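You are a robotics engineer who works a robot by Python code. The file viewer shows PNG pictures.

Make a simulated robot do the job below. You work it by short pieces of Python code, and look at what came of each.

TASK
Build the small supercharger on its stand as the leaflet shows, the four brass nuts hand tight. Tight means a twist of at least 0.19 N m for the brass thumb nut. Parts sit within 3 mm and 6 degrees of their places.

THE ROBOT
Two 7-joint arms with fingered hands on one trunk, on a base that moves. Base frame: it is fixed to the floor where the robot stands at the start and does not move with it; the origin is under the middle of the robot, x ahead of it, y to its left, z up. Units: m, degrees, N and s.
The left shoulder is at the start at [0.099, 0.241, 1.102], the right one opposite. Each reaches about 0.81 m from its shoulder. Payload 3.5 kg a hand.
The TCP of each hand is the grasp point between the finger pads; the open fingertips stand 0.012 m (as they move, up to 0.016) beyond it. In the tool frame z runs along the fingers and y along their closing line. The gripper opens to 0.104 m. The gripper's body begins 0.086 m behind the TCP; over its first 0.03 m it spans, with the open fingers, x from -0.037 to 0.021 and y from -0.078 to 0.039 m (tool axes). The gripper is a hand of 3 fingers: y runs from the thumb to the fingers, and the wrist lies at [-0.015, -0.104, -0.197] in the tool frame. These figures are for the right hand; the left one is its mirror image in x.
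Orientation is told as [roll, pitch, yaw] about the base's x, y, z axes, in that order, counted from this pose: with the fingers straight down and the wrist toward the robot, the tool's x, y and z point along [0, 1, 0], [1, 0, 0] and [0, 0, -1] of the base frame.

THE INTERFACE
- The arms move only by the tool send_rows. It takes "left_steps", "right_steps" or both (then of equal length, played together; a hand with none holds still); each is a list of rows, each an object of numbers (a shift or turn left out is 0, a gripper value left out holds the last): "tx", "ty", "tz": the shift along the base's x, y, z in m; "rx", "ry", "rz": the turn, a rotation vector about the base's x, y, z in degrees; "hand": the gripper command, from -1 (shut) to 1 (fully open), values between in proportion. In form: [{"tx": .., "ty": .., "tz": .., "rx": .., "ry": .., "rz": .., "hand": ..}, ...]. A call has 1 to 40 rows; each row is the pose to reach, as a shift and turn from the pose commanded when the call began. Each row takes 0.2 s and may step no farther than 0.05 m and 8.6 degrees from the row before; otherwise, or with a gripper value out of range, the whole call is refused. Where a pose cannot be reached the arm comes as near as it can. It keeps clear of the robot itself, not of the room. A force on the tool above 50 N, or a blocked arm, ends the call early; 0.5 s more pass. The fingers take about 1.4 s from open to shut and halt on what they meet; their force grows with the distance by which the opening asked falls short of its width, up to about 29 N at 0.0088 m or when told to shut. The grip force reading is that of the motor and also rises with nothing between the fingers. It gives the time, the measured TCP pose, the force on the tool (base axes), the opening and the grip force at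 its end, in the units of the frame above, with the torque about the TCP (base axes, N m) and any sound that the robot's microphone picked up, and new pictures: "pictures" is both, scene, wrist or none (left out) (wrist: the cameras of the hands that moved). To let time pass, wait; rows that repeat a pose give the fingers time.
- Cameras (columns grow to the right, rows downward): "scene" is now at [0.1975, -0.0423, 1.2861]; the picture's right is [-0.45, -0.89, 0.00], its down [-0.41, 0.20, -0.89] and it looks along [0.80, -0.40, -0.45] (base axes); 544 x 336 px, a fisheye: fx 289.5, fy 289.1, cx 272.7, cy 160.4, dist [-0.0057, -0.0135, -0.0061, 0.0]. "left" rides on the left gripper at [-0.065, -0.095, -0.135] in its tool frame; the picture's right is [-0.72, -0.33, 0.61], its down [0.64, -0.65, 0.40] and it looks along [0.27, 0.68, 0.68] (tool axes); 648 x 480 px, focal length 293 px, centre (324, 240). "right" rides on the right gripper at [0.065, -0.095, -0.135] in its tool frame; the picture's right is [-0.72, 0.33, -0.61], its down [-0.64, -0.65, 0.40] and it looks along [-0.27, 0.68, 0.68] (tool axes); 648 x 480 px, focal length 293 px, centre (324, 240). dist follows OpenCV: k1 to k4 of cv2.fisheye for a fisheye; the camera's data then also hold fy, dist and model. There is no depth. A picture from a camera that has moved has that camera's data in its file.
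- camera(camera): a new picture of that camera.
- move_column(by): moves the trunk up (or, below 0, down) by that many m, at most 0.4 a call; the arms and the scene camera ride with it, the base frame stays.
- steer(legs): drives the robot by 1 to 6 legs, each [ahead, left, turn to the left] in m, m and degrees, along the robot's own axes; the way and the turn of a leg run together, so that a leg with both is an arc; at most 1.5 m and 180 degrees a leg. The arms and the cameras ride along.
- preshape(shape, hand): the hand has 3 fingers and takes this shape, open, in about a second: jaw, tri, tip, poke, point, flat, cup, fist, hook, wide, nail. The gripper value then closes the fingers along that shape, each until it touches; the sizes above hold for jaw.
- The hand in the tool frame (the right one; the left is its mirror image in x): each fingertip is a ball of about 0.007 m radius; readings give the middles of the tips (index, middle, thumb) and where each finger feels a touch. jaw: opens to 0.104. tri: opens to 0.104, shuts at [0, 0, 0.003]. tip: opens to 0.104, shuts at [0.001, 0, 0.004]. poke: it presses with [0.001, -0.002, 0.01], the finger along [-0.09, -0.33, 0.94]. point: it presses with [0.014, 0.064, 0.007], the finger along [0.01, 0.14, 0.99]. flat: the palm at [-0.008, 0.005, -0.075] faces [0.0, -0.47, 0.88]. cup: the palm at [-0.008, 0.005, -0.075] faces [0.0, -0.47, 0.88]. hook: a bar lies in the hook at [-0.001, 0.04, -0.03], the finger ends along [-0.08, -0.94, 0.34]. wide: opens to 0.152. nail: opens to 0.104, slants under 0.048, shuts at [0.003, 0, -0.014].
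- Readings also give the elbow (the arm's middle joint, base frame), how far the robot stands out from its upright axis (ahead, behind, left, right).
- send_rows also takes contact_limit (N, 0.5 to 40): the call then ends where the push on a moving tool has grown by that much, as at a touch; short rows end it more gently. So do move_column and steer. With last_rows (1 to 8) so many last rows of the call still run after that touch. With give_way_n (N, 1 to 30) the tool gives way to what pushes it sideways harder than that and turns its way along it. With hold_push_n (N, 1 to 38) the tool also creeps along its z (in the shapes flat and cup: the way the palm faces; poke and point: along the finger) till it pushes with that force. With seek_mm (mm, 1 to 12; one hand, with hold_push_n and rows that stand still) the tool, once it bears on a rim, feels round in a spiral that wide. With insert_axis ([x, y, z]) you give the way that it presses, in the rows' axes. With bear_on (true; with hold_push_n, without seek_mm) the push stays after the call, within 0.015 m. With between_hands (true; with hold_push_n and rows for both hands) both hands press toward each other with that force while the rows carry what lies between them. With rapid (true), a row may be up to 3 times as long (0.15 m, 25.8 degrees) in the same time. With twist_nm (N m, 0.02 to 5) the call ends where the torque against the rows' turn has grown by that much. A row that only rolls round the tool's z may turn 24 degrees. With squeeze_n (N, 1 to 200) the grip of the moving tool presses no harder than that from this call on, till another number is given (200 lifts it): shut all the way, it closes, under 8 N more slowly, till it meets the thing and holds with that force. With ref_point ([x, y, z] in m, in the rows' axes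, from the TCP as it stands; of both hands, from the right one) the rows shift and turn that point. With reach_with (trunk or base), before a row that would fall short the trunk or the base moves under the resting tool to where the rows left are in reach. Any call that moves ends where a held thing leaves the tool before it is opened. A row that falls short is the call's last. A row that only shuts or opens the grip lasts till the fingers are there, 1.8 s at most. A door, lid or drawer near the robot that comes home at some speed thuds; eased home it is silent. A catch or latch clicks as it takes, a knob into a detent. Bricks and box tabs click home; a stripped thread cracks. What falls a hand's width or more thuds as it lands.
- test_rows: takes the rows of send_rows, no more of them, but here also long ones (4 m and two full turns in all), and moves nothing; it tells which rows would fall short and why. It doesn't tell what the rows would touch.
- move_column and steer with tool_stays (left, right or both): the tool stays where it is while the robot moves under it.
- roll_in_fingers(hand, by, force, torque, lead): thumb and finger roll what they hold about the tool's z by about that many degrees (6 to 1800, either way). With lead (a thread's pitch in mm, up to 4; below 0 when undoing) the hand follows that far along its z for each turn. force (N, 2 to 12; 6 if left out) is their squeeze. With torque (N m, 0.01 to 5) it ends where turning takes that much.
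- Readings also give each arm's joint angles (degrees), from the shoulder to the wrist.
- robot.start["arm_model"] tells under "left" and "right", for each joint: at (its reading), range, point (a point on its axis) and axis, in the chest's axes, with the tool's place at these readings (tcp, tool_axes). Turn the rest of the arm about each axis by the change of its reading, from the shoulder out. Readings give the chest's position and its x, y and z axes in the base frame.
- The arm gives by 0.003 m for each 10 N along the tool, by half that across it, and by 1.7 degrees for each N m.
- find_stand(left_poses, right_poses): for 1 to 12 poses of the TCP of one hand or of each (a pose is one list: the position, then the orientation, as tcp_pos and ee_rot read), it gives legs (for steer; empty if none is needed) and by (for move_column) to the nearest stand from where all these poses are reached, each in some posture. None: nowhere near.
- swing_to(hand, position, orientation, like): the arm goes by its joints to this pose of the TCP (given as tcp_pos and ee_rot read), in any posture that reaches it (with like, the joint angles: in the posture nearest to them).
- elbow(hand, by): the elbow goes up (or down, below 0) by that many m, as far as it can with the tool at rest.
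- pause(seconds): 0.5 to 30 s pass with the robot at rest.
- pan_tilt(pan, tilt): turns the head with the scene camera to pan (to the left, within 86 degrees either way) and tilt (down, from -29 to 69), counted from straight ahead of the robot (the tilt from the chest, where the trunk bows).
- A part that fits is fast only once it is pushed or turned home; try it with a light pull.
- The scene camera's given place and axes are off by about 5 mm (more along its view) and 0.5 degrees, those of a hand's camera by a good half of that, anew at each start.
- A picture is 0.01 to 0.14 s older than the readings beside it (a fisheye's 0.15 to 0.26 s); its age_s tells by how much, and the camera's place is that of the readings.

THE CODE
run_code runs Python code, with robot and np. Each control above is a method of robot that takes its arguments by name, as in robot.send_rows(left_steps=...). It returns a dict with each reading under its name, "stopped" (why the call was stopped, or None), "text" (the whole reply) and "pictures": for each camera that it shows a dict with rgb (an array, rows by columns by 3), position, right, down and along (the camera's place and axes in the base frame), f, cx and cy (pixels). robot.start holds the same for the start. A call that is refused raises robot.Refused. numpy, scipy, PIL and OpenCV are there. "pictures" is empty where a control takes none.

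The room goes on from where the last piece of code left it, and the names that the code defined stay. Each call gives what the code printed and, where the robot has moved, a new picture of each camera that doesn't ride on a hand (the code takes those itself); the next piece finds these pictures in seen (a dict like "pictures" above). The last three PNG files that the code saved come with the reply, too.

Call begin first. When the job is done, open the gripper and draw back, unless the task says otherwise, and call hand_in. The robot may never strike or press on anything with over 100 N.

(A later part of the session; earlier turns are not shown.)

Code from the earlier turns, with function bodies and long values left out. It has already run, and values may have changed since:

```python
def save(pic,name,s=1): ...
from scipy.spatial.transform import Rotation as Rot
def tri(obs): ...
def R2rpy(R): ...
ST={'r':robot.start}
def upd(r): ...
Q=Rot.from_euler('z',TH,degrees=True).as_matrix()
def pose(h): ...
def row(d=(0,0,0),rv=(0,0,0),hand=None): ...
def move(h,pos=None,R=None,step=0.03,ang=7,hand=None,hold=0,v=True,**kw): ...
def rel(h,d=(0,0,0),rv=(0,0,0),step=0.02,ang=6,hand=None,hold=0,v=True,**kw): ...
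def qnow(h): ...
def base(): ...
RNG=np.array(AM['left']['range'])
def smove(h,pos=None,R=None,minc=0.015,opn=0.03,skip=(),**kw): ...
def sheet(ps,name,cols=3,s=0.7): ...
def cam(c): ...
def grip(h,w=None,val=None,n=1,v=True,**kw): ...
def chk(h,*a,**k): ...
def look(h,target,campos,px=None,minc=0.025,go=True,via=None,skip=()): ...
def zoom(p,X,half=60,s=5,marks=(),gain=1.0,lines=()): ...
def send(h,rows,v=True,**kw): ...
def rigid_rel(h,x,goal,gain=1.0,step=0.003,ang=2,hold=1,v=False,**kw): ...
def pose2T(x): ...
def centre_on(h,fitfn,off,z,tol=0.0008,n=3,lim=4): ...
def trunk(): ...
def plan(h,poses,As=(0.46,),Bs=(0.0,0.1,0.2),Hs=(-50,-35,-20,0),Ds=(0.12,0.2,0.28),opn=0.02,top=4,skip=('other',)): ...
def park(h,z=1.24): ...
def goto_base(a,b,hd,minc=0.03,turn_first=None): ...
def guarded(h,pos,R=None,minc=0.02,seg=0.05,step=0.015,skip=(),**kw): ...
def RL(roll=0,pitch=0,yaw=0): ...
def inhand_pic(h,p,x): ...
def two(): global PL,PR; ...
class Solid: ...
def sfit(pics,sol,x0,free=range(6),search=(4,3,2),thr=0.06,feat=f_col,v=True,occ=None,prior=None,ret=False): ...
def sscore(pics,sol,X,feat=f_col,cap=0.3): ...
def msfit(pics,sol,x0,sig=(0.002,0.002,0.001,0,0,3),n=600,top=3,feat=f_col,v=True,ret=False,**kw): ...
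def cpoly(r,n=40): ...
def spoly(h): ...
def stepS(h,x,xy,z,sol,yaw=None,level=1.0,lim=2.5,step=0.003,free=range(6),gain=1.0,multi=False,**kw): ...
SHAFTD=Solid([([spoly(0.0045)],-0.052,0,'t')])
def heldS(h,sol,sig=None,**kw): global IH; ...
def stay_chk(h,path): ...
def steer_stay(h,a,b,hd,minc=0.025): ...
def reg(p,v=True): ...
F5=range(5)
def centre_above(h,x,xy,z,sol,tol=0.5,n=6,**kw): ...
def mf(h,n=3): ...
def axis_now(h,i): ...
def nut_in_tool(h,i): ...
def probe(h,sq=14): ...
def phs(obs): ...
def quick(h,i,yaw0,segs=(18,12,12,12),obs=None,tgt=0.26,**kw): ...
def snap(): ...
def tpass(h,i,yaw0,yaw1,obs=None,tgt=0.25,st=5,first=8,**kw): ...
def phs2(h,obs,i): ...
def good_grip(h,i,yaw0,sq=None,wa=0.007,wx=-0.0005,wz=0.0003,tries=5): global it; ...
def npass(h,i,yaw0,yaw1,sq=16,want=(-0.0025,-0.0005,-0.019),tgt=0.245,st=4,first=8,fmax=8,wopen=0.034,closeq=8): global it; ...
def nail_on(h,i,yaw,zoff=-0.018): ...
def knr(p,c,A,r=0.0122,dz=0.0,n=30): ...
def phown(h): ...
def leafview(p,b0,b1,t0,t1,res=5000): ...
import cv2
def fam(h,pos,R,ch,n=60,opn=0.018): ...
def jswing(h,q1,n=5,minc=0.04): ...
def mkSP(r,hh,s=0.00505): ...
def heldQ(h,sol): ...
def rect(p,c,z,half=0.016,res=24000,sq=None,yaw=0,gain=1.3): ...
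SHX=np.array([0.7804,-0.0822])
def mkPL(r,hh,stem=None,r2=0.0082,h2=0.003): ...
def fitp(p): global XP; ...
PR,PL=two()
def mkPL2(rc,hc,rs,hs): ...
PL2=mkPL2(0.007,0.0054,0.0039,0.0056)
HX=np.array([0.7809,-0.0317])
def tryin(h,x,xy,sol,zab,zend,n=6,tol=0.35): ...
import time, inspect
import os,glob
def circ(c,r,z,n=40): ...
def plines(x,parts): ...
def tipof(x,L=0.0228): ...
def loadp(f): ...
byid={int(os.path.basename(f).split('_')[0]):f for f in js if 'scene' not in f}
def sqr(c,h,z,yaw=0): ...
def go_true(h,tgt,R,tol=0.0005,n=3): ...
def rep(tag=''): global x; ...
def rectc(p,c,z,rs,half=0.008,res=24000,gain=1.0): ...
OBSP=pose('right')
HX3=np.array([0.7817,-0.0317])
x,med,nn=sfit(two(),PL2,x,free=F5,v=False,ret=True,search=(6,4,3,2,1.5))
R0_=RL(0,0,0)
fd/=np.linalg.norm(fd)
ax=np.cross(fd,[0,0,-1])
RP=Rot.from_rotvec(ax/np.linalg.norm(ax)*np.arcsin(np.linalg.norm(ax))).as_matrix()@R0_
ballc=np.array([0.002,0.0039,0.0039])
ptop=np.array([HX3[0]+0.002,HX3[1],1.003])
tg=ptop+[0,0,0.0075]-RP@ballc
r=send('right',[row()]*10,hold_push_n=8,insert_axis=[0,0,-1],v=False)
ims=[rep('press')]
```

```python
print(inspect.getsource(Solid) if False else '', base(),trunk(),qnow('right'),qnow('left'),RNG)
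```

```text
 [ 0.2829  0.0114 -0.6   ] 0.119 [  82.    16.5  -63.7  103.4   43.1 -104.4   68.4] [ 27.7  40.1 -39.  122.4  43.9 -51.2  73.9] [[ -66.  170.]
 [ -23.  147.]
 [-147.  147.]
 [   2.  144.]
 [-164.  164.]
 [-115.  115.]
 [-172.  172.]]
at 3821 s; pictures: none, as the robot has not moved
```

```python
smove('left',(0.72,0.16,1.12),RL(-25,5,5),opn=0.005,v=False);smove('left',(0.70,0.3,1.2),RL(0,0,-5),opn=0.005,v=False);park('left')
r=upd(robot.preshape(shape='jaw',hand='right'));grip('right',0.07,n=2,v=False,squeeze_n=200)
t0=time.time()
for yaw in (0,25,50):
    print('yaw',yaw)
    o=plan('right',[((1.163,-0.075,0.84),RL(0,0,yaw)),((1.163,-0.075,0.92),RL(0,0,yaw))],As=(0.42,0.45),Bs=(-0.18,-0.11,-0.04),Hs=(0,15,30),Ds=(0.05,0.12),opn=0.04,top=3)
print(time.time()-t0)
```

```text
yaw 0
(50.0, (0.42, -0.18, 30, 0.05), (0.04, 'wall', 'fing'), 35) [[78, 28, -71, 61, 36, -71, 67], [85, 30, -69, 66, 40, -80, 64]]
(50.0, (0.42, -0.18, 30, 0.12), (0.04, 'wall', 'fing'), 35) [[72, 17, -72, 37, 35, -56, 62], [78, 23, -70, 51, 37, -68, 62]]
(50.0, (0.42, -0.11, 15, 0.05), (0.04, 'wall', 'fing'), 33) [[82, 10, -73, 44, 38, -62, 55], [89, 13, -71, 51, 42, -72, 53]]
yaw 25
(54.0, (0.42, -0.18, 30, 0.05), (0.044, 'wall', 'fing'), 49) [[77, 34, -70, 64, 48, -57, 39], [84, 36, -68, 69, 52, -66, 37]]
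(54.0, (0.42, -0.18, 30, 0.12), (0.044, 'wall', 'fing'), 39) [[71, 23, -71, 41, 51, -44, 30], [77, 30, -70, 54, 51, -55, 34]]
(54.0, (0.42, -0.11, 15, 0.05), (0.044, 'wall', 'fing'), 38) [[81, 15, -71, 45, 54, -52, 22], [88, 18, -69, 51, 56, -61, 23]]
yaw 50
(66.0, (0.42, -0.18, 30, 0.05), (0.056, 'wall', 'fing'), 53) [[77, 34, -67, 55, 71, -50, -3], [85, 37, -66, 61, 72, -60, 0]]
(66.0, (0.42, -0.11, 30, 0.05), (0.056, 'wall', 'fing'), 55) [[74, 46, -65, 65, 75, -50, -6], [82, 48, -64, 69, 76, -60, -3]]
(66.0, (0.42, -0.11, 30, 0.12), (0.056, 'wall', 'fing'), 41) [[68, 35, -66, 43, 82, -42, -21], [75, 41, -67, 56, 79, -51, -11]]
6.7836058139801025
at 3828 s; pictures: scene
```

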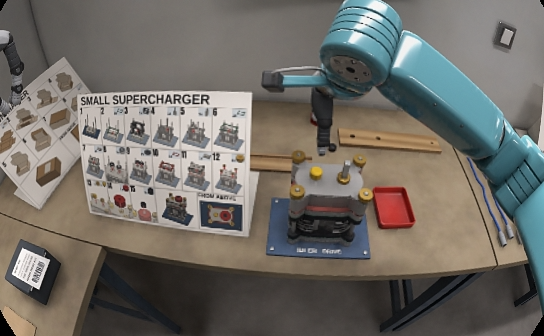

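```python
park('right',z=1.2)
goto_base(0.42,-0.16,25)
r=upd(robot.move_column(by=0.06-trunk()));print(trunk(),pose('right')[0],pose('left')[0],qnow('right'))
print(chk('right',(0.98,-0.2,1.06),RL(0,0,25),0.035))
guarded('right',(0.98,-0.2,1.05),RL(0,0,25))
guarded('right',(1.13,-0.10,0.92),RL(0,0,25))
p=cam('right');save(p['rgb'],'a.png')
```

```text
base [ 0.4218 -0.1585 24.2   ] (0.137, 'monitor', 'fing', 'right')
0.06 [ 0.9047 -0.3574  1.1448] [0.5917 0.3332 1.1813] [ 67.7 102.  -20.4 127.5 104.4 -81.6  24.5]
((0.11, 'monitor', 'wrist'), 0.0001, array([  72.,   53.,  -35.,  123.,   60., -104.,   48.]))
r [ 0.9805 -0.2006  1.0497] [ 0.   0.  24.9] F [-0.1 -0.1 -0.8] M [0.01 0.   0.02] w 0.0698 gf 0.0 q [  71   54  -37  123   60 -102   48] 
   clear [(0.114, 'monitor', 'wrist'), (0.153, 'studs', 'thumb')]
r [ 1.1321 -0.1003  0.9209] [ 0.  0. 25.] F [-0.3  0.1  0.5] M [-0.03 -0.02  0.  ] w 0.0698 gf 0.1 q [ 71  30 -49  75  40 -75  31] 
   clear [(0.078, 'wall', 'fing'), (0.112, 'monitor', 'fore')]
at 3848 s; pictures: scene, a.png
```

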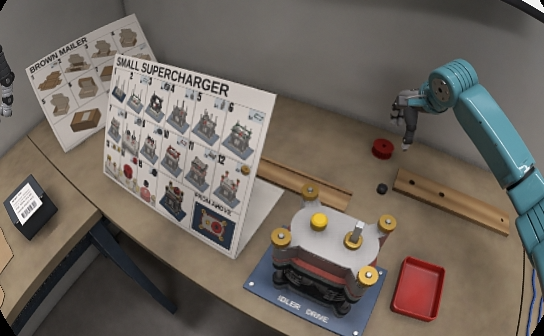

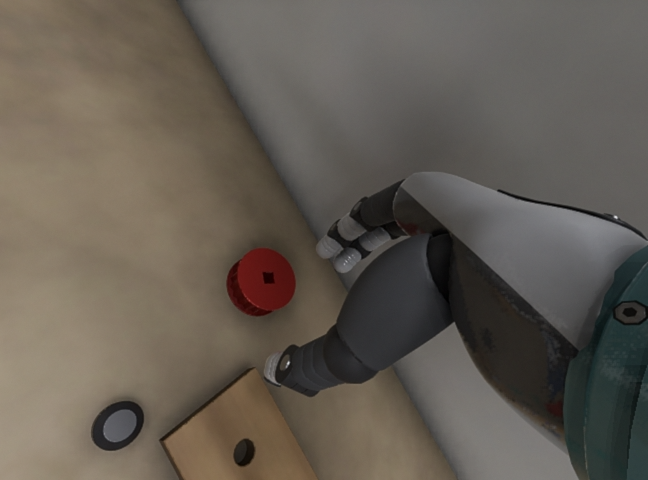

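```python
U1=p
guarded('right',(1.165,-0.095,0.885),RL(0,0,25));U2=cam('right')
guarded('right',(1.11,-0.15,0.885),RL(0,-15,15));U3=cam('right')
sheet([zoom(U1,(1.163,-0.075,0.835),50,6,gain=1.5),zoom(U2,(1.163,-0.075,0.835),60,5,gain=1.5),zoom(U3,(1.163,-0.075,0.835),50,6,gain=1.5),zoom(U1,(1.037,-0.104,0.827),50,6,gain=1.5),zoom(U3,(1.037,-0.104,0.827),50,6,gain=1.5)],'a.png',3,1)
print(U1['position'],U2['position'],U3['position'])
```

```text
r [ 1.1657 -0.096   0.8848] [ 0.  0. 25.] F [-0.5  0.2  0.2] M [ 0.   -0.04  0.02] w 0.0698 gf 0.1 q [ 72  26 -49  61  40 -66  24] 
   clear [(0.045, 'wall', 'fing'), (0.126, 'table', 'palm')]
r [ 1.1098 -0.1476  0.8858] [ -0.2 -15.   15.2] F [-0.3 -0.8 -0.4] M [-0.   -0.03 -0.01] w 0.0698 gf 0.0 q [ 54  42 -48  99  18 -69  54] 
   clear [(0.099, 'wall', 'fing'), (0.125, 'studs', 'cam')]
[ 1.019  -0.0797  1.0569] [ 1.0495 -0.0772  1.0208] [ 0.9689 -0.1174  0.9918]
at 3852 s; pictures: scene, a.png
```

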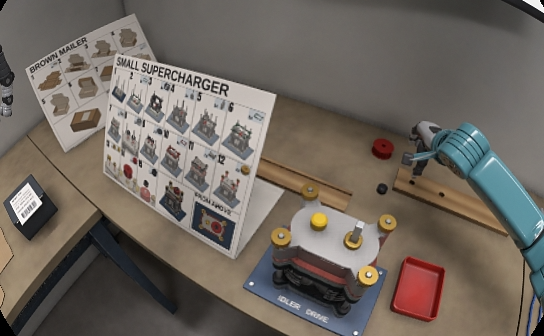

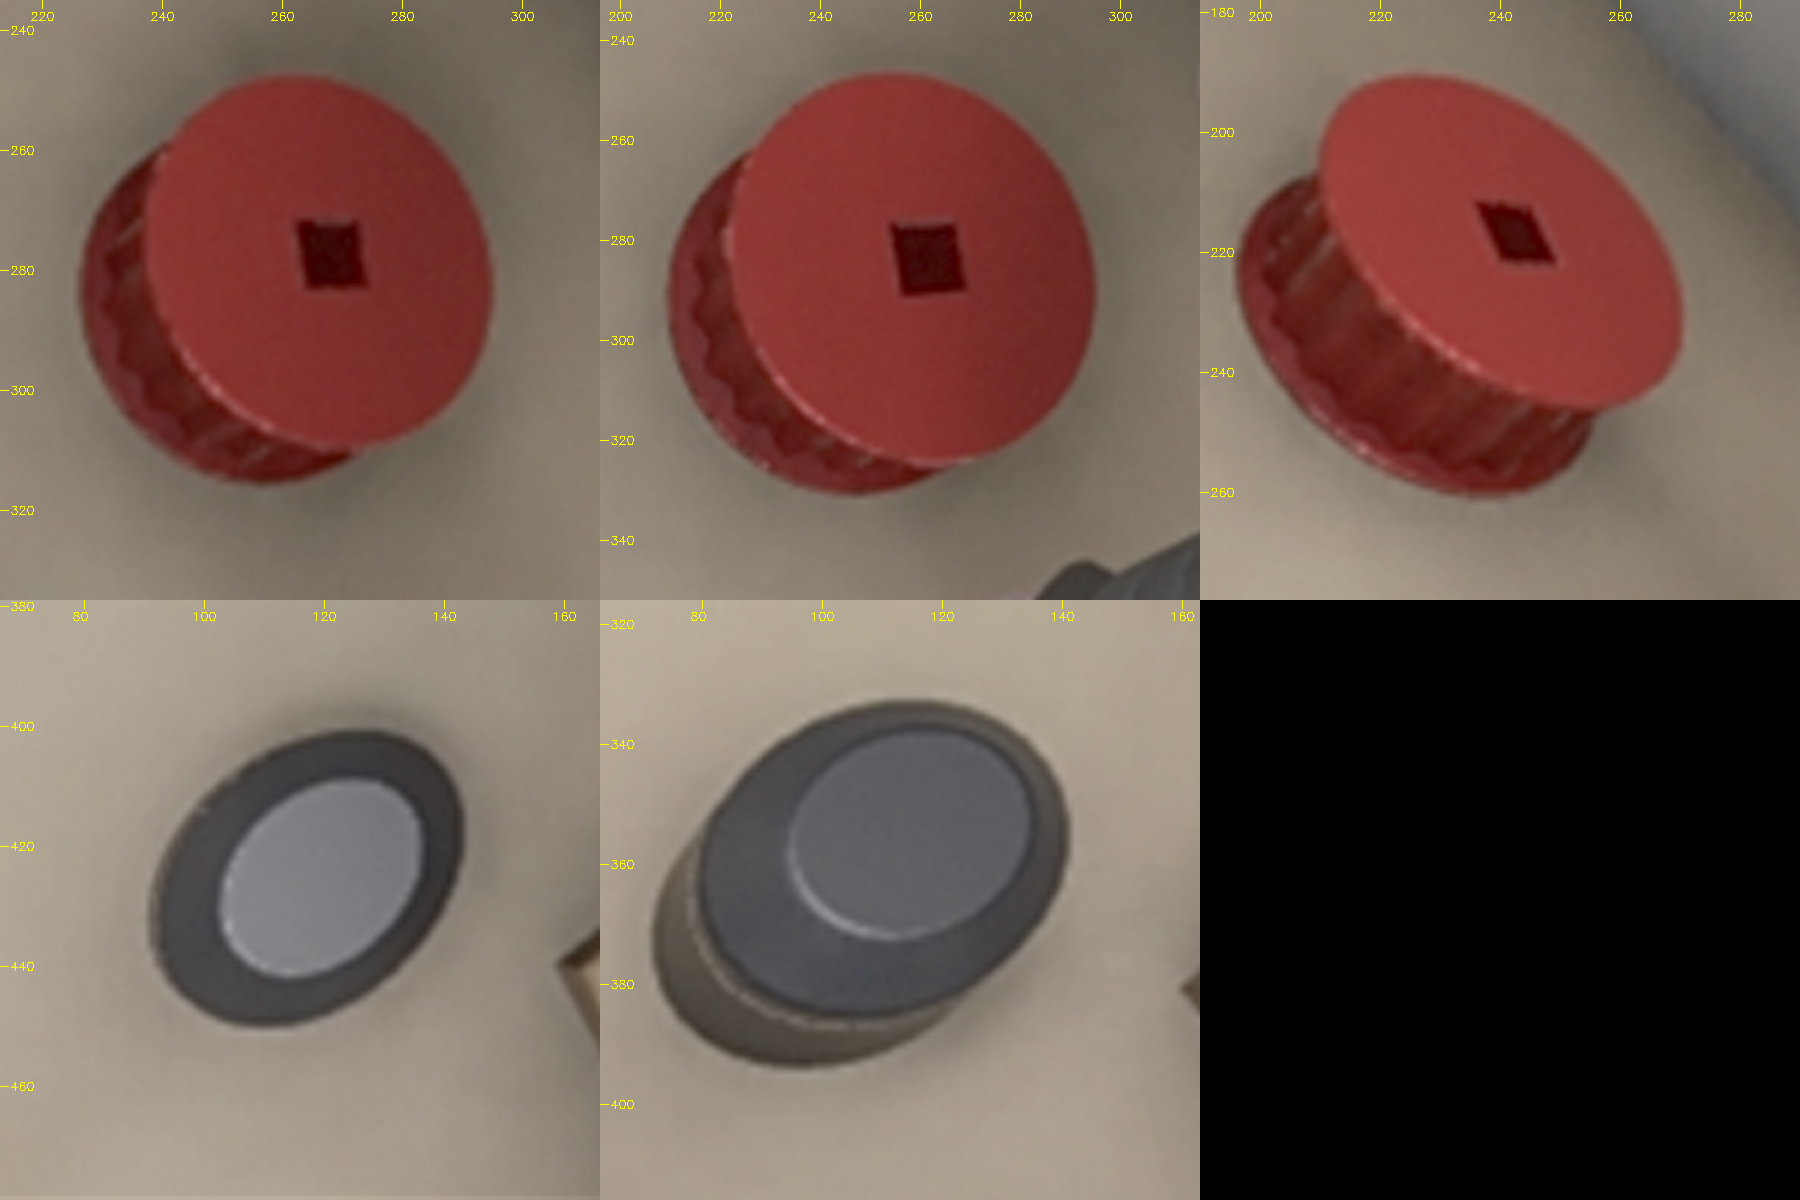

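```python
print(tri([(U1,268.2,277.6),(U2,261.6,284),(U3,242.7,216.8)]))
print(tri([(U1,119.5,425.2),(U3,114.5,354.3)]))
def mkpul(R=0.027,H=0.025,Rb=0.025,tf=0.0015,sq=0.0052):
    return Solid([([cpoly(R),spoly(sq)],-tf,0),([cpoly(Rb-0.003)],-H+0.002,-tf,'n'),([cpoly(Rb)],-H,-H+0.002)])
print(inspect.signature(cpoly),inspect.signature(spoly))
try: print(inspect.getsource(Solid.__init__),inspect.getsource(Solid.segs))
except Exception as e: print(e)
```

```text
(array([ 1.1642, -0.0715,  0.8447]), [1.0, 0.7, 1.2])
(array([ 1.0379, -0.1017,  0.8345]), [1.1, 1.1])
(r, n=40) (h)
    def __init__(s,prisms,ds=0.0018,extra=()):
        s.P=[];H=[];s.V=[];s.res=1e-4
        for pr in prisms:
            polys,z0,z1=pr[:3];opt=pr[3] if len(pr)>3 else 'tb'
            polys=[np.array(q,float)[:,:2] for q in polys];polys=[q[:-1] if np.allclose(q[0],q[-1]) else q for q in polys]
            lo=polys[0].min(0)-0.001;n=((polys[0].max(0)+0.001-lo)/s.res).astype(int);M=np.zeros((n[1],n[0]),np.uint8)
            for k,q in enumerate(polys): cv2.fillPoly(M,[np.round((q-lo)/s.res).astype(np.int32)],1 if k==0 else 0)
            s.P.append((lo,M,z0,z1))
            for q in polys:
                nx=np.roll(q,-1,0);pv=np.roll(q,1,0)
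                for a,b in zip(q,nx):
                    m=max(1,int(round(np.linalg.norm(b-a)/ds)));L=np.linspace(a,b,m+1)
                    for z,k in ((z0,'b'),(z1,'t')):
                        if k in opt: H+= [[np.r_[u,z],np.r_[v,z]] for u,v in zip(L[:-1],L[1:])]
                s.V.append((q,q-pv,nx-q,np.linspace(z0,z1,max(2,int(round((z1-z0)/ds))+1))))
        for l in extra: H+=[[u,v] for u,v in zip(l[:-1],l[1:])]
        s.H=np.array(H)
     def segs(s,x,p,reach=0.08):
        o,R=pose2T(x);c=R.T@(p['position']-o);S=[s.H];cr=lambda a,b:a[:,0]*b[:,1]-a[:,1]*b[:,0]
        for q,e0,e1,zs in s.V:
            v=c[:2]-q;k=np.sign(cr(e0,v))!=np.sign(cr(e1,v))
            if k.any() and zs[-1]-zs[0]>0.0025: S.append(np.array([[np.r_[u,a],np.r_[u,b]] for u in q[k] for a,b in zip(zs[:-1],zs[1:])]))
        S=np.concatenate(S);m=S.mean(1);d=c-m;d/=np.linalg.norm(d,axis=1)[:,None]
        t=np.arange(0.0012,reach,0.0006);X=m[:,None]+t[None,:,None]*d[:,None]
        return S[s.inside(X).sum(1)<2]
at 3852 s; pictures: none, as the robot has not moved
```

```python
def mkpul(R=0.027,H=0.0247,Rb=0.025,tf=0.0015,sq=0.0052):
    return Solid([([cpoly(R,60),spoly(sq)],-tf,0),([cpoly(Rb,60)],-H,-H+0.002,'b')])
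US=[U1,U2,U3]
best=[]
for R_ in (0.0265,0.027,0.0275):
  for Rb in (0.024,0.025,0.026):
    s_=mkpul(R_,0.0247,Rb)
    xx,med,nn=msfit(US,s_,[1.1642,-0.0715,0.8447,0,0,30],sig=(0.001,0.001,0.0005,0,0,25),n=300,free=[0,1,2,5],v=False,ret=True)
    best.append((sscore(US,s_,xx)[0],R_,Rb,xx,med));print(np.round(best[-1][0],3),R_,Rb,xx.round(4),round(med,2))
b=max(best,key=lambda b:b[0]);XU=b[3];PUL=mkpul(b[1],0.0247,b[2])
def ovl(p,sol,x,half=50,s=6,gain=1.5):
    o,R=pose2T(np.array(x,float));S=sol.segs(np.array(x,float),p);return zoom(p,o-[0,0,0.008],half,s,gain=gain,lines=list(o+S@R.T))
sheet([ovl(U1,PUL,XU),ovl(U2,PUL,XU,60,5),ovl(U3,PUL,XU),rect(U2,XU,XU[2],half=0.012,sq=0.0052,yaw=XU[5],gain=1.8)],'a.png',2,1)
```

```text
0.243 0.0265 0.024 [ 1.1618 -0.0717  0.8465  0.      0.     67.2217] 0.48
0.245 0.0265 0.025 [ 1.1614 -0.0716  0.8466  0.      0.     64.7692] 0.49
0.258 0.0265 0.026 [ 1.1623 -0.0715  0.8463  0.      0.     67.2227] 0.46
0.259 0.027 0.024 [ 1.1627 -0.0716  0.8457  0.      0.     66.954 ] 0.46
0.265 0.027 0.025 [ 1.1627 -0.0716  0.8458  0.      0.     66.9351] 0.46
0.27 0.027 0.026 [ 1.1626 -0.0715  0.8458  0.      0.     67.0679] 0.44
0.266 0.0275 0.024 [ 1.1639 -0.0716  0.8448  0.      0.     63.9245] 0.4
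0.266 0.0275 0.025 [ 1.1636 -0.0717  0.8452  0.      0.     67.1037] 0.41
0.274 0.0275 0.026 [ 1.1635 -0.0716  0.8453  0.      0.     66.9199] 0.41
at 3852 s; pictures: a.png
```

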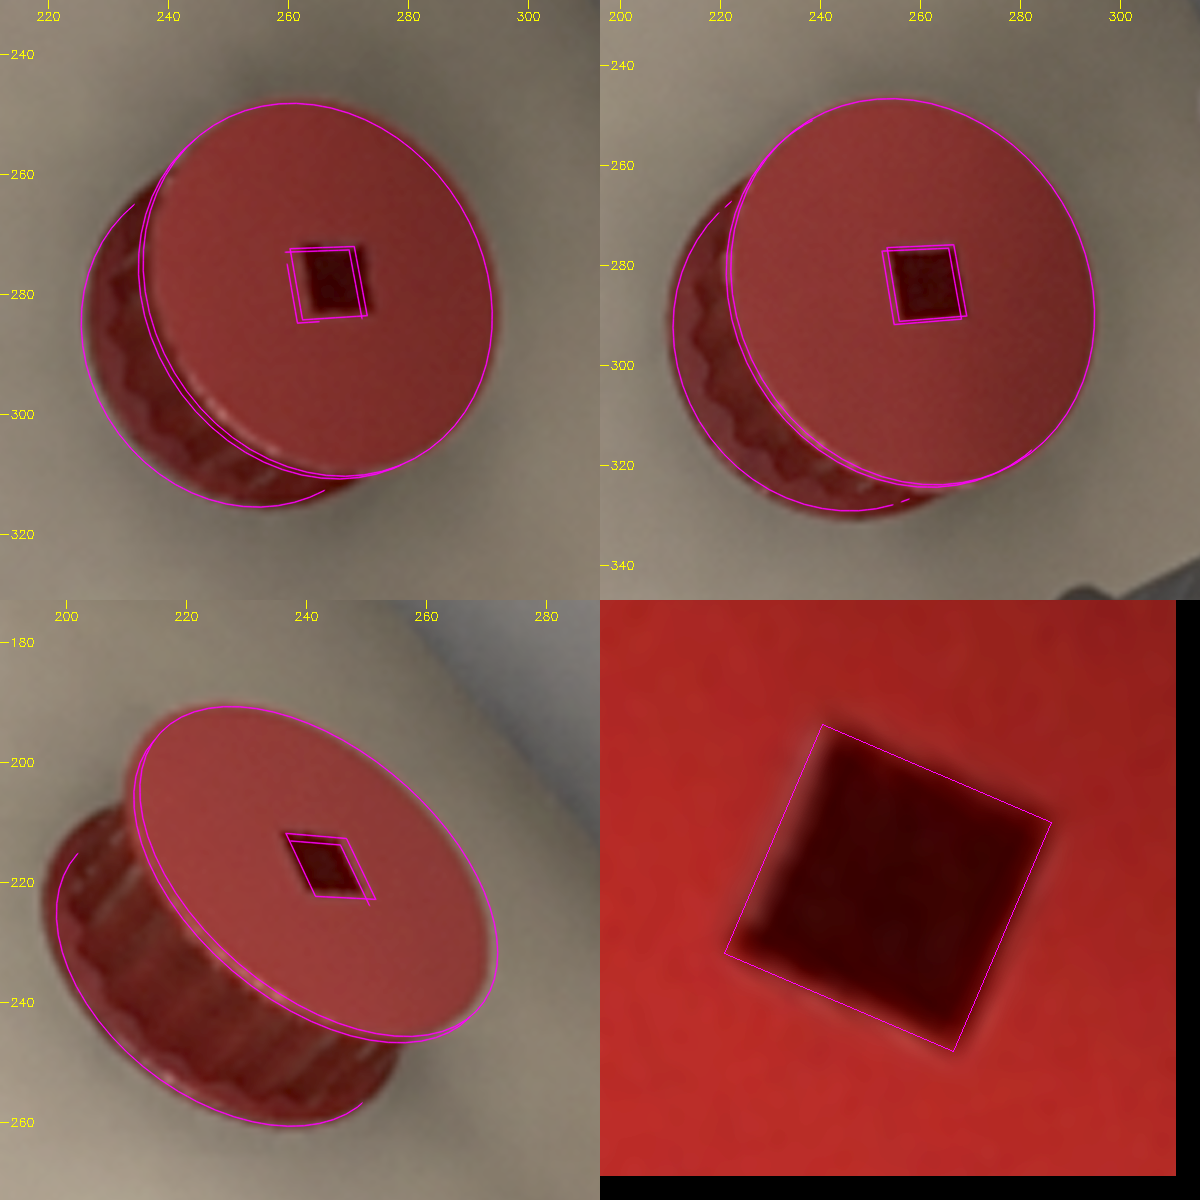

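```python
def mkpul(R=0.0275,H=0.025,Rb=0.0275,tf=0.0015,sq=0.005):
    return Solid([([cpoly(R,60),spoly(sq)],-tf,0,'t'),([cpoly(0.0235,24)],-H+0.002,-tf,''),([cpoly(Rb,60)],-H,-H+0.002,'b')])
def mkpul2(R=0.0275,H=0.025,Rb=0.0275,tf=0.0015,sq=0.005):
    return Solid([([cpoly(R,60),spoly(sq)],-tf,0,'t'),([cpoly(Rb,60)],-H,-H+0.002,'b')])
for R_,Rb,H_ in [(0.027,0.027,0.025),(0.0275,0.0275,0.025),(0.0275,0.0275,0.024),(0.0275,0.0265,0.025),(0.028,0.028,0.025),(0.028,0.028,0.026)]:
    s_=mkpul2(R_,H_,Rb);o=[sfit([p],s_,XU,free=[0,1,2,5],v=False,ret=True,search=(4,3,2,1.5)) for p in US]
    print(R_,Rb,H_,[(x_[2].round(4),round(m,2),round(sscore([p],s_,x_)[0],3)) for p,(x_,m,n) in zip(US,o)])
PUL=mkpul2()
XU[5]=-23
grip('right',0.08,n=2,v=False)
guarded('right',(1.15,-0.085,0.895),RL(0,0,0))
guarded('right',(1.164,-0.071,0.875),RL(0,0,-18))
def fitU(p):
    global XU
    XU=sfit([p],PUL,np.r_[XU[:2],0.845,0,0,XU[5]],free=[0,1,5],v=True,search=(5,4,3,2,1.5));return XU
p=centre_on('right',fitU,(-0.001,-0.0015,0),0.868)
sheet([ovl(p,PUL,XU,70,4),p],'a.png',2,1)
```

```text
0.027 0.027 0.025 [(np.float64(0.8462), 0.25, np.float64(0.282)), (np.float64(0.8477), 0.27, np.float64(0.284)), (np.float64(0.844), 0.29, np.float64(0.276))]
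0.0275 0.0275 0.025 [(np.float64(0.8425), 0.23, np.float64(0.283)), (np.float64(0.8443), 0.27, np.float64(0.284)), (np.float64(0.8418), 0.23, np.float64(0.278))]
0.0275 0.0275 0.024 [(np.float64(0.8434), 0.18, np.float64(0.282)), (np.float64(0.8448), 0.18, np.float64(0.283)), (np.float64(0.843), 0.12, np.float64(0.28))]
0.0275 0.0265 0.025 [(np.float64(0.8458), 0.13, np.float64(0.299)), (np.float64(0.8466), 0.22, np.float64(0.296)), (np.float64(0.8438), 0.21, np.float64(0.28))]
0.028 0.028 0.025 [(np.float64(0.8389), 0.21, np.float64(0.282)), (np.float64(0.8413), 0.24, np.float64(0.283)), (np.float64(0.8395), 0.19, np.float64(0.279))]
0.028 0.028 0.026 [(np.float64(0.8392), 0.19, np.float64(0.282)), (np.float64(0.8412), 0.32, np.float64(0.283)), (np.float64(0.8385), 0.3, np.float64(0.276))]
r [ 1.1513 -0.0836  0.8972] [-0.3 -0.  -0.2] F [0.2 0.3 0. ] M [ 0.    0.   -0.01] w 0.0795 gf 0.2 q [ 72  19 -48  63  22 -81  53] 
   clear [(0.05, 'wall', 'fing'), (0.125, 'studs', 'fore')]
r [ 1.162  -0.0714  0.8739] [  0.3   0.3 -17.7] F [ 1.1  0.2 -0.1] M [-0.02  0.02  0.  ] w 0.0795 gf 0.2 q [ 76   8 -49  44  14 -81  67] 
   clear [(0.04, 'wall', 'fing'), (0.09, 'studs', 'fore')]
sfit [  1.1626  -0.0701   0.845    0.       0.     -24.9728] [195] 0.26
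  d [ 2.4  1.8 -5.9]
sfit [  1.1629  -0.0705   0.845    0.       0.     -19.3484] [184] 0.34
  d [-0.2  0.9  1.8]
sfit [  1.1623  -0.0698   0.845    0.       0.     -23.3527] [183] 0.3
  d [-0.8  0.3  0. ]
at 3858 s; pictures: scene, a.png
```

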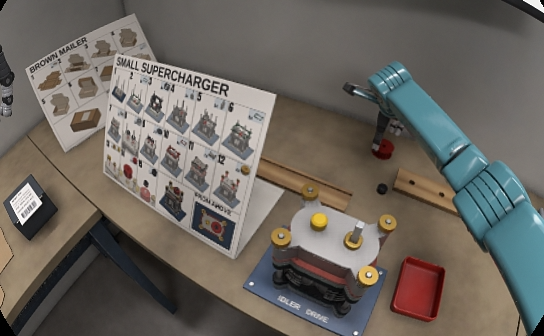

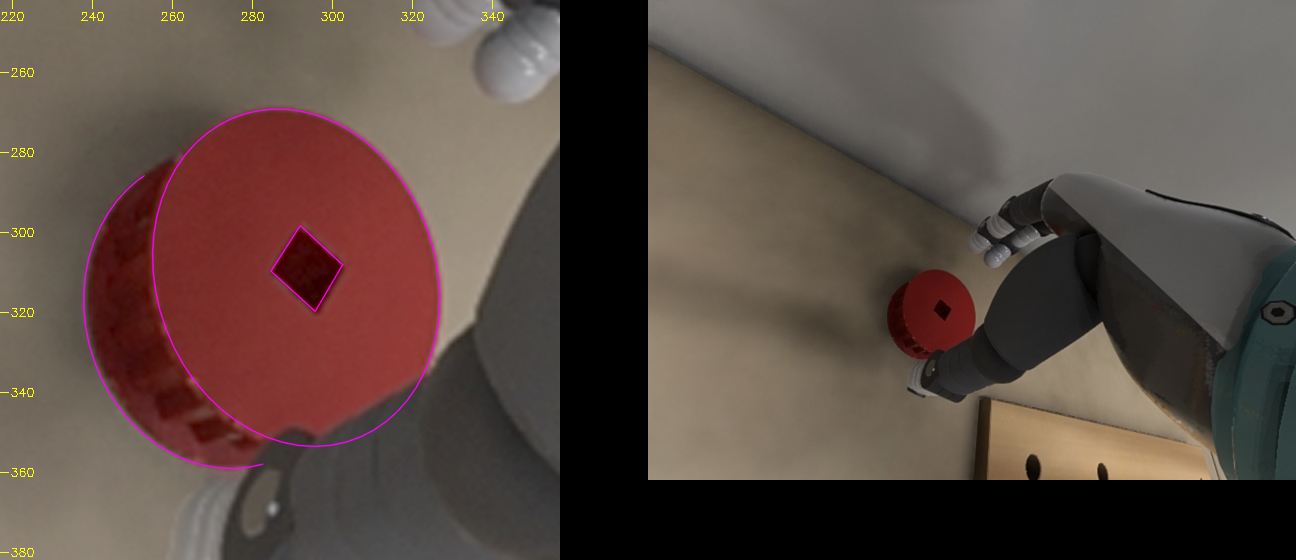

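```python
PUL=mkpul2(0.0274,0.024,0.0274)
def fitU(p):
    global XU
    XU=sfit([p],PUL,np.r_[XU[:2],0.8445,0,0,-23],free=[0,1],v=True,search=(5,4,3,2,1.5));return XU
p=centre_on('right',fitU,(-0.001,-0.0015,0),0.8425)
print(pose('right')[0],qnow('right'))
grip('right',0.062,n=2,v=False)
grip('right',val=-1,n=3,squeeze_n=9);print(mf('right'))
p=cam('right');x=sfit([p],PUL,XU,search=(4,3,2,1.5));ims=[ovl(p,PUL,x,70,4)]
rel('right',(0,0,0.012),step=0.004,v=False);rel('right',(-0.005,0,0.03),step=0.01,hold=1,v=False)
IH=inhand_pic('right',p,x) if False else None
p2=cam('right');x=sfit([p2],PUL,x+[-0.005,0,0.042,0,0,0],search=(5,4,3,2,1.5));IH=inhand_pic('right',p2,x);print(IH[0],ST['r']['right_width'],ST['r'].get('right_touch'),mf('right'))
ims.append(ovl(p2,PUL,x,70,4));sheet(ims,'a.png',2,1)
```

```text
sfit [  1.1628  -0.0707   0.8445   0.       0.     -23.    ] [184] 0.27
  d [ -0.5  -0.7 -25.6]
sfit [  1.1632  -0.0693   0.8445   0.       0.     -23.    ] [159] 0.31
  d [ 1.7  0.5 -1.9]
sfit [  1.1643  -0.0713   0.8445   0.       0.     -23.    ] [150] 0.28
  d [ 0.9 -2.   1. ]
[ 1.165  -0.0693  0.8434] [ 75.3   5.9 -49.1  36.9  12.1 -75.2  68.3]
w 0.0449 gf 9.1 tips [[0.0065, 0.0286, 0.004], [-0.0115, 0.0281, 0.0035], [0.001, -0.031, 0.003]] {'right_touch': [[0.0051, 0.0249, 0.0001], [-0.0097, 0.0255, 0.0011], [0.0001, -0.0271, -0.0025]]}
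[-0.1506 -0.2564  0.11  ]
sfit [  1.1621  -0.07     0.8481   1.108    1.8528 -24.4576] [136] 0.21
sfit [  1.1598  -0.0723   0.8889   1.2067   0.4419 -25.6906] [134] 0.3
[-0.0032 -0.0013 -0.004 ] 0.0448 [[0.0043, 0.0246, 0.0006], [-0.0108, 0.0245, 0.0003], [0.0002, -0.0272, -0.0035]] [ 0.2667  0.0516 -1.27  ]
at 3868 s; pictures: scene, a.png
```

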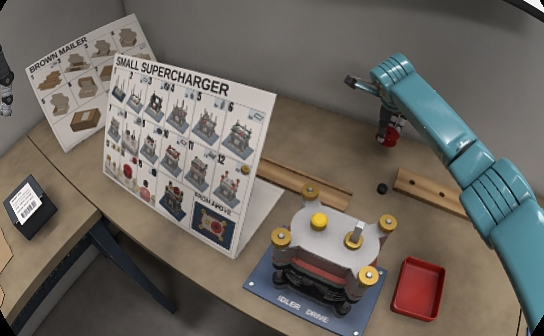

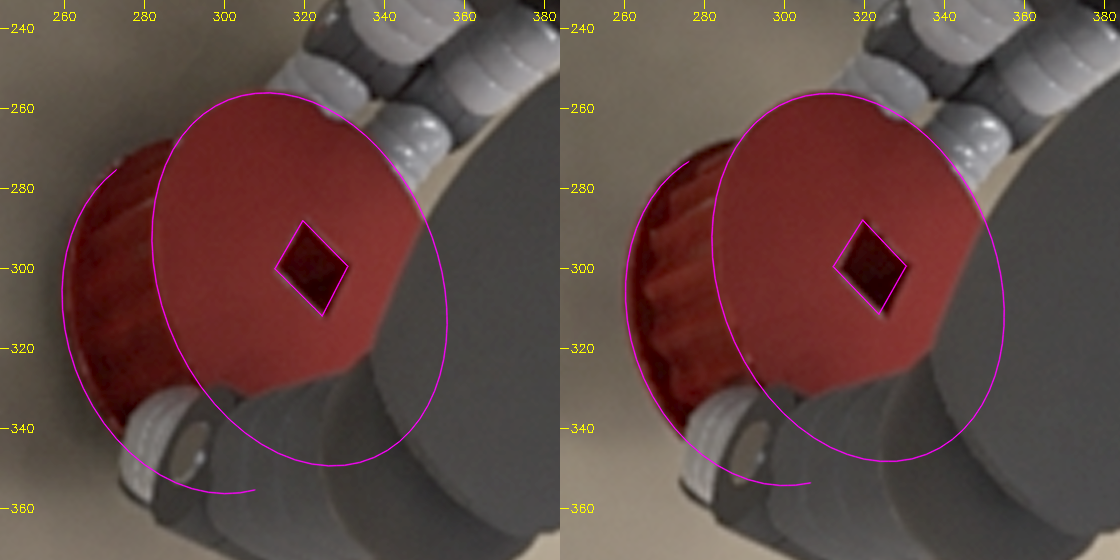

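```python
guarded('right',(1.10,-0.11,0.95),RL(0,0,-5),step=0.012)
guarded('right',(0.93,-0.16,1.03),RL(0,0,10),step=0.015)
r=upd(robot.move_column(by=0.12-trunk()));print(trunk(),pose('right')[0])
guarded('right',(0.87,-0.15,1.09),RL(0,0,10),step=0.015)
p,x=heldS('right',PUL)
print(stay_chk('right',[(base()[0],base()[1],0),(0.28,0.01,0)]),stay_chk('right',[(0.28,0.01,base()[2]),(0.28,0.01,0)]),qnow('right'))
```

```text
r [ 1.0988 -0.1088  0.9494] [-0.3 -0.2 -4.9] F [ 0.  -0.4 -0.9] M [ 0.02 -0.03  0.  ] w 0.0443 gf 8.2 q [  70   26  -46   86   23 -100   61] 
   clear [(0.09, 'monitor', 'fore'), (0.118, 'wall', 'fing')]
r [ 0.929  -0.1619  1.0297] [-0.1 -0.1 10.1] F [ 0.7  0.9 -1.5] M [ 0.01  0.03 -0.02] w 0.0441 gf 9.0 q [  84   48  -57  132   56 -111   80] 
   clear [(0.085, 'studs', 'thumb'), (0.113, 'chest', 'fore')]
0.12 [ 0.9291 -0.1592  1.0906]
r [ 0.8689 -0.1493  1.0911] [-0.1 -0.1 10.1] F [-1.  -0.1 -1.2] M [-0.01  0.03 -0.01] w 0.0443 gf 8.8 q [  86   43  -63  137   60 -116   92] 
   clear [(0.068, 'chest', 'fore'), (0.082, 'studs', 'thumb')]
held [-0.0033 -0.0014 -0.0047] [2.5 2.  2.2] 0.25 [141] 0.0443 8.8 [[0.0051, 0.0235, 0.0005], [-0.0106, 0.0239, 0.0019], [0.0005, -0.026, -0.0005]]
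((0.083, 'studs', 'thumb', 'right'), np.float64(0.0), array([ 90.,  36., -69.,  94.,  60., -81.,  44.])) ((0.083, 'studs', 'thumb', 'right'), np.float64(0.0), array([ 87.,  35., -64.,  94.,  57., -84.,  42.])) [  85.8   43.1  -63.4  137.    59.6 -115.6   92.2]
at 3878 s; pictures: scene
```

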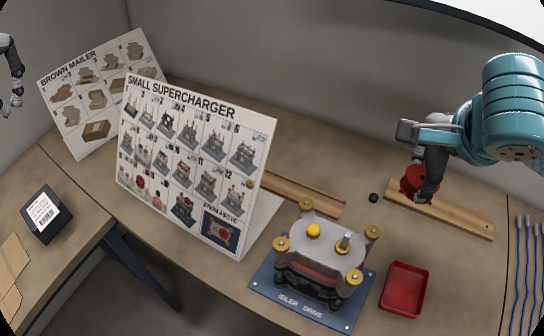

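```python
steer_stay('right',0.30,-0.10,base()[2])
steer_stay('right',0.28,0.01,0)
print(pose('right')[0],pose('left')[0],qnow('left'))
p,x=heldS('right',PUL)
grip('left',val=-1,n=1,v=False)
smove('left',(0.70,0.3,1.2),RL(0,0,-5),opn=0.005,v=False);smove('left',(0.72,0.16,1.12),RL(-25,5,5),opn=0.005,v=False)
pl=look('left',(0.785,-0.08,1.02),(0.665,0.10,1.12))
save(pl['rgb'],'a.png')
```

```text
((0.083, 'studs', 'thumb', 'right'), np.float64(0.0001), array([ 88.,  59., -67., 119.,  59., -94.,  68.]))
None [ 0.2997 -0.1006 24.    ] [ 82.2  57.5 -59.8 119.5  56.6 -96.8  66. ]
((0.084, 'studs', 'thumb', 'right'), np.float64(0.0), array([ 86.,  36., -64.,  94.,  57., -84.,  42.]))
None [ 0.3023 -0.0997  0.7   ] [ 88.4  20.  -67.   92.3  51.4 -89.8  53.8]
None [0.2796 0.0092 0.7   ] [ 85.3  34.7 -61.8  94.   56.1 -85.   41.5]
[ 0.8705 -0.1452  1.0919] [0.6309 0.3929 1.2411] [  71.    78.9  -11.   120.3   95.5 -106.4   27.6]
held [-0.0038 -0.0012 -0.0048] [4.2 2.7 4.6] 0.24 [144] 0.0435 9.6 [[0.0056, 0.0236, 0.0013], [-0.0097, 0.0246, 0.003], [-0.0015, -0.0264, 0.0002]]
look [0.7802 0.0523 1.0103] [-23. -18. -27.] (0.046, 'studs', 'fing') [ 57.4  39.9 -57.3 114.7  49.1 -48.9  43.3]
at 3895 s; pictures: scene, a.png
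```

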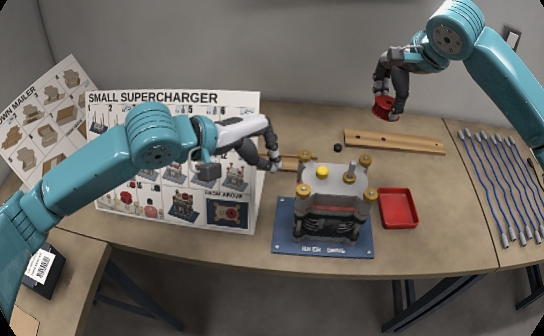

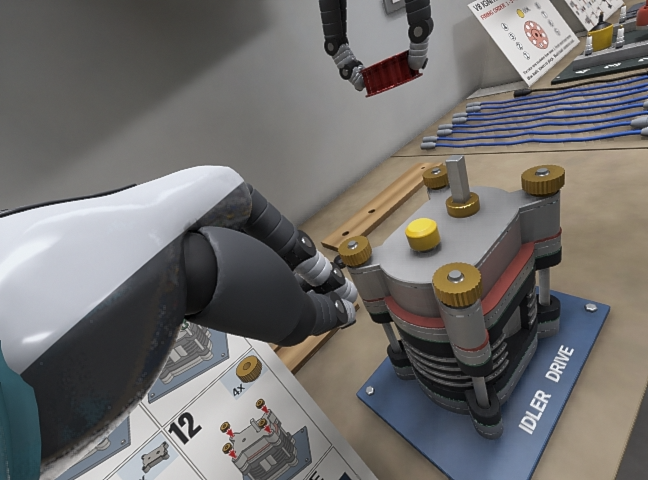

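```python
goal=np.r_[SHX[:2],1.075,0,0,-1.5]
t,R=pose('right');D=Rot.from_euler('xyz',goal[3:6],degrees=True)*Rot.from_euler('xyz',x[3:6],degrees=True).inv()
print(chk('right',goal[:3]+D.apply(t-x[:3]),D.as_matrix()@R,0.025))
rigid_rel('right',x,goal,step=0.012)
x,med,nn=msfit(two(),PUL,goal,sig=(0.002,0.002,0.002,1,1,2),v=False,ret=True);print(x.round(4),med,nn)
xs,med,nn=sfit([PR,PL],SHAFTD,np.r_[SHX[:2],1.0273,0,0,-1.5],free=[0,1,5],v=False,ret=True,search=(3,2,1.5));print('shaft',xs.round(4),med,nn)
sheet([ovl(PR,PUL,x,70,4),ovl(PL,PUL,x,70,4),rect(PR,x,x[2],half=0.012,sq=0.005,yaw=x[5],gain=1.5),rect(PR,SHX,1.0273,half=0.012,sq=0.0045,yaw=-1.5,gain=1.0)],'a.png',2,1)
```

```text
((0.036, 'shaft', 'thumb'), 0.0, array([  84.,   29.,  -68.,  116.,   46., -102.,   68.]))
[ 0.7797 -0.082   1.0731  0.2071 -0.0928 -0.4268] 0.2846650086633655 [142, 186]
shaft [ 0.7802 -0.0824  1.0273  0.      0.     -7.8617] 0.2635775105281649 [73, 75]
at 3900 s; pictures: scene, a.png
```

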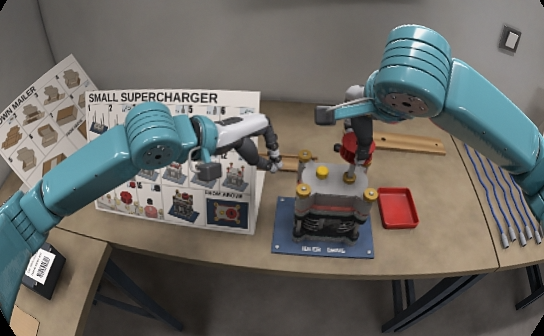

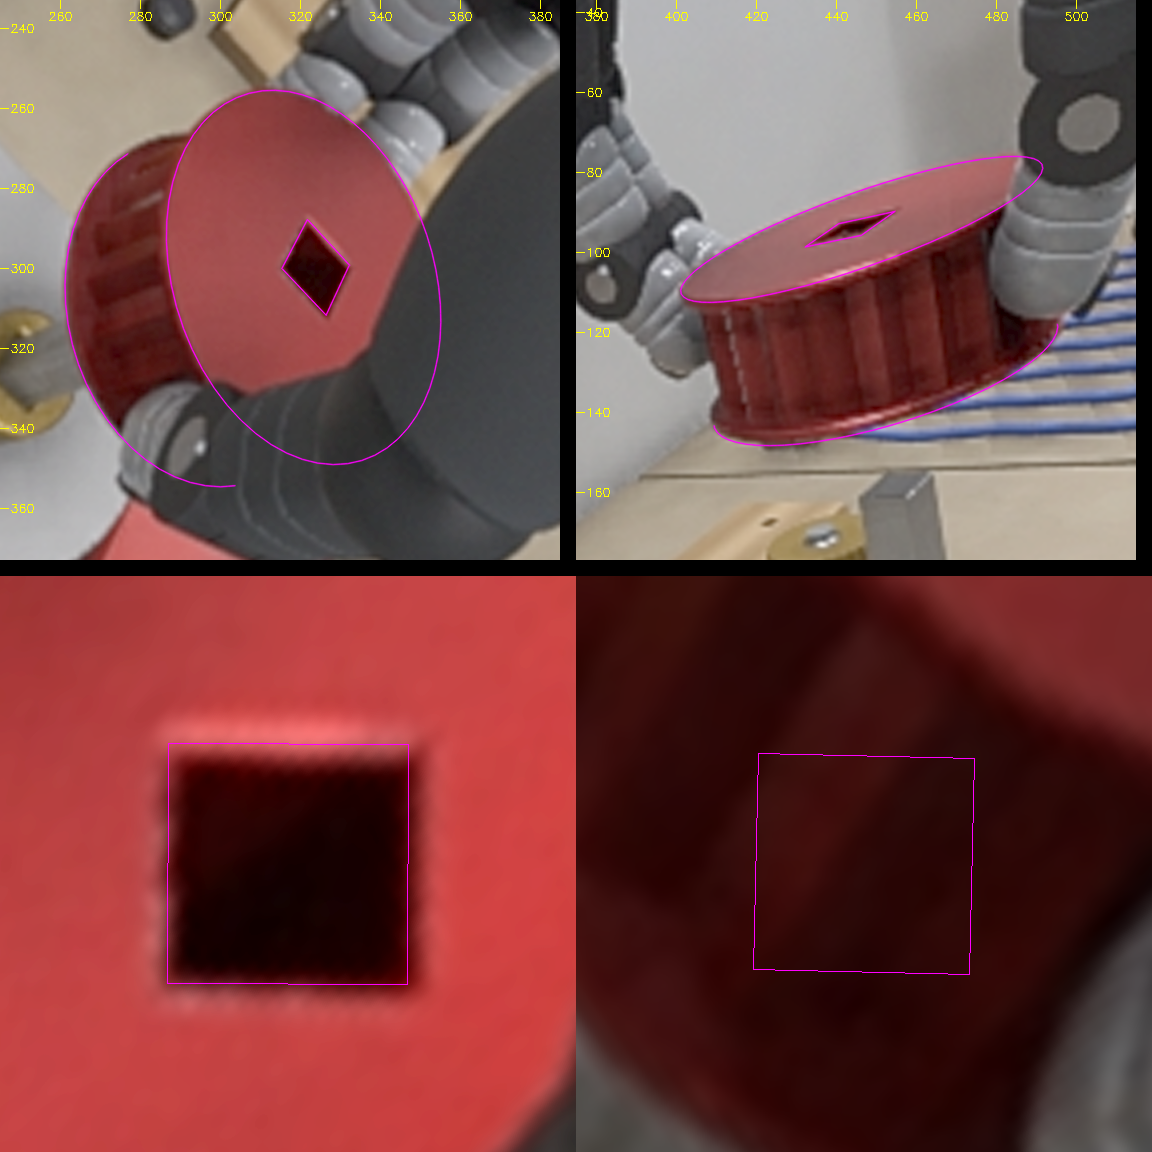

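```python
js=sorted(glob.glob('/workdir/runs/start0/pics/*_right.json'),key=lambda f:int(os.path.basename(f).split('_')[0]))[-45:]
ims=[]
for f in js:
    p=loadp(f)
    if np.linalg.norm(p['position'][:2]-[0.68,0.03])<0.04 and p['position'][2]>1.18:
        p=reg(p,v=False);im=rect(p,SHX,1.0273,half=0.010,sq=0.0045,yaw=-1.5,gain=1.0);cv2.putText(im,str(p['id']),(5,20),0,0.6,(0,255,0),2);ims.append(im)
ims=ims[-5:]+[rect(PL,SHX,1.0273,half=0.010,sq=0.0045,yaw=-1.5,gain=1.0)]
sheet(ims,'a.png',3,1)
```

```text
at 3900 s; pictures: a.png
```

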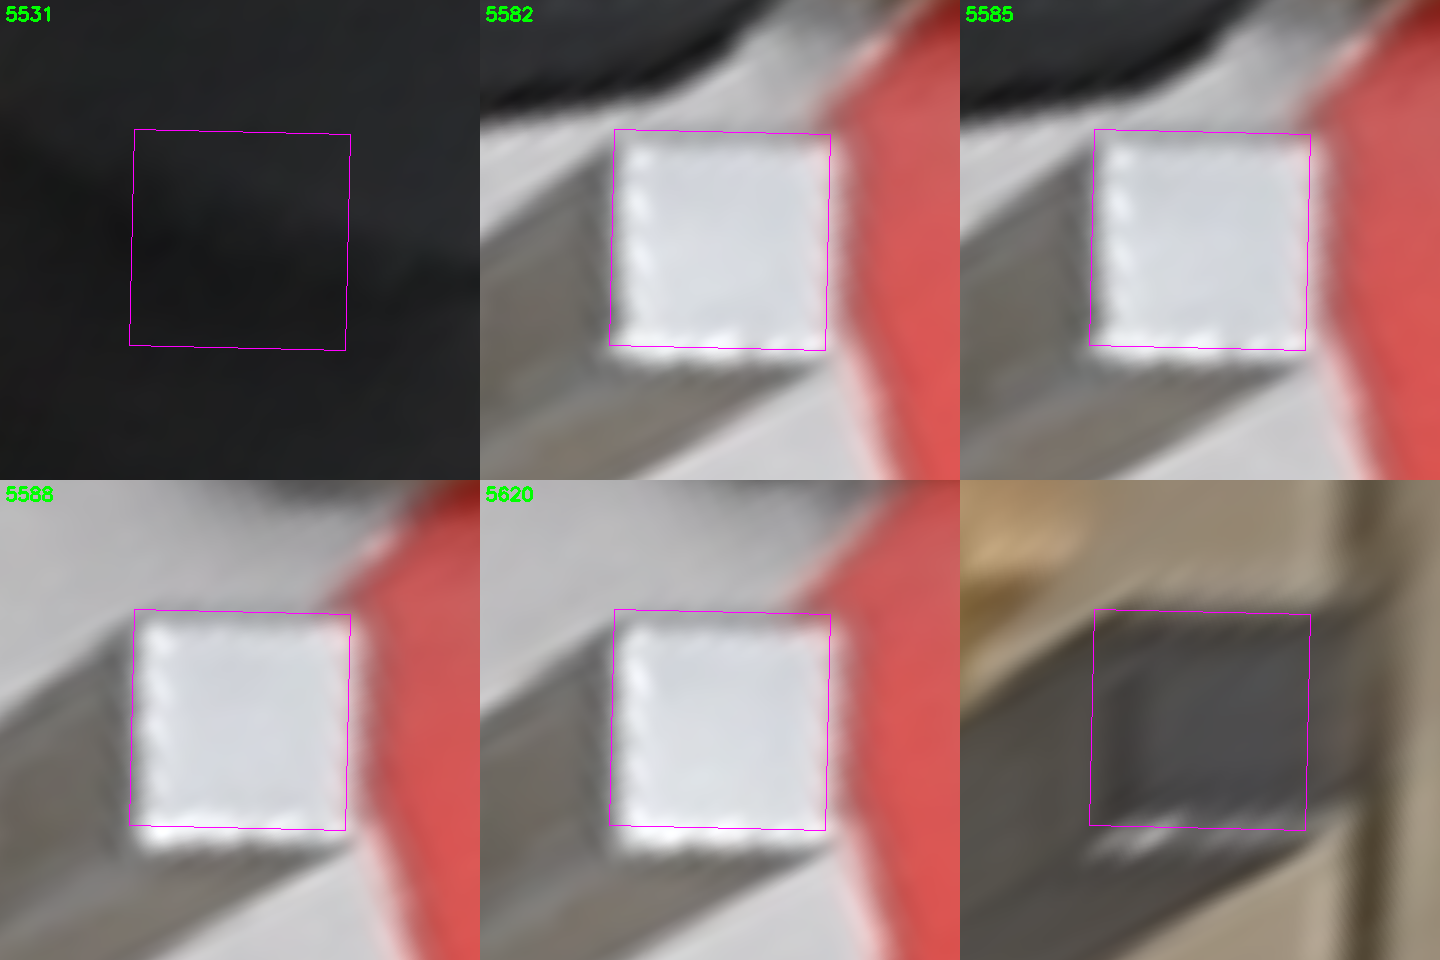

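```python
SXY=np.array([0.7801,-0.0825]);x[5]=-0.5
x,ok=stepS('right',x,SXY,1.060,PUL,level=0.8,step=0.004,lim=None,free=F5)
x=centre_above('right',x,SXY,1.0545,PUL,tol=0.45,free=F5,lim=None)
f0=mf('right',4);print('f0',f0)
def creep(x,xy,sol,zend,f0,dz=0.0012,n=8,fl=1.5,g=0.4):
    for k in range(n):
        d=np.r_[(xy-x[:2])*g,-dz];r=rel('right',d,v=False);f=mf('right',3)-f0
        x,med,nn=sfit(two(),sol,x+np.r_[d,0,0,0]*0.8,free=F5,v=False,ret=True,search=(4,3,2,1.5))
        print('  down',((x[:2]-xy)*1000).round(1),x[2].round(4),x[3:5].round(1),round(med,2),f.round(1),ST['r']['right_width'])
        if f[2]>fl or np.abs(x[3:5]).max()>4 or x[2]<zend:break
    return x
x=creep(x,SXY,PUL,1.046,f0)
sheet([ovl(PR,PUL,x,70,4),ovl(PL,PUL,x,70,4)],'a.png',2,1)
```

```text
[-1.1  0.3] 1.062 [ 0.3 -0.2 -0.5] 0.26 [144, 190] F [ 0.2 -0.4 -0.7] 0.0438 9.1
[ 0.1 -0.8] 1.0545 [-1.1 -0.2 -0.5] 0.28 [139, 192] F [-0.5  0.2 -0.7] 0.0429 8.9
[ 0.8 -0.4] 1.0545 [-0.4 -0.1 -0.5] 0.29 [139, 196] F [-0.3  0.1 -1.6] 0.043 9.1
[ 0.6 -0.5] 1.0545 [-0.3 -0.1 -0.5] 0.27 [139, 192] F [ 0.7 -0.1 -2.3] 0.043 8.8
[0.  0.8] 1.0542 [-0.3  0.6 -0.5] 0.28 [138, 191] F [ 0.3 -0.6 -1.1] 0.043 9.3
[-0.1 -1.6] 1.0546 [-0.1 -0.3 -0.5] 0.27 [142, 193] F [ 1.3 -0.3 -1. ] 0.0429 9.0
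[0.  0.5] 1.0551 [ 0.1  0.1 -0.5] 0.29 [142, 198] F [-0.8  0.2 -1. ] 0.0432 9.1
f0 [ 0.0639  0.0304 -1.41  ]
  down [-0.4  0.5] 1.0536 [ 0.1 -0.4] 0.27 [-0.1 -0.1  0.5] 0.0427
  down [-0.1 -0.4] 1.0528 [ 0.3 -0.2] 0.29 [-0.2 -0.1  0.6] 0.0431
  down [-0.2  0.6] 1.0514 [ 0.4 -0.1] 0.26 [-0.1  0.   0.3] 0.0431
  down [-0.3  0.8] 1.0501 [-0.3  0. ] 0.28 [-0.2 -0.   0.1] 0.0428
  down [0.3 0.1] 1.0485 [ 0.3 -0.2] 0.26 [-0.3 -0.   0.2] 0.0428
  down [-0.7 -1.3] 1.0482 [ 4.1 -0.1] 0.3 [-0.3  0.1  0.1] 0.0418
at 3923 s; pictures: scene, a.png
```

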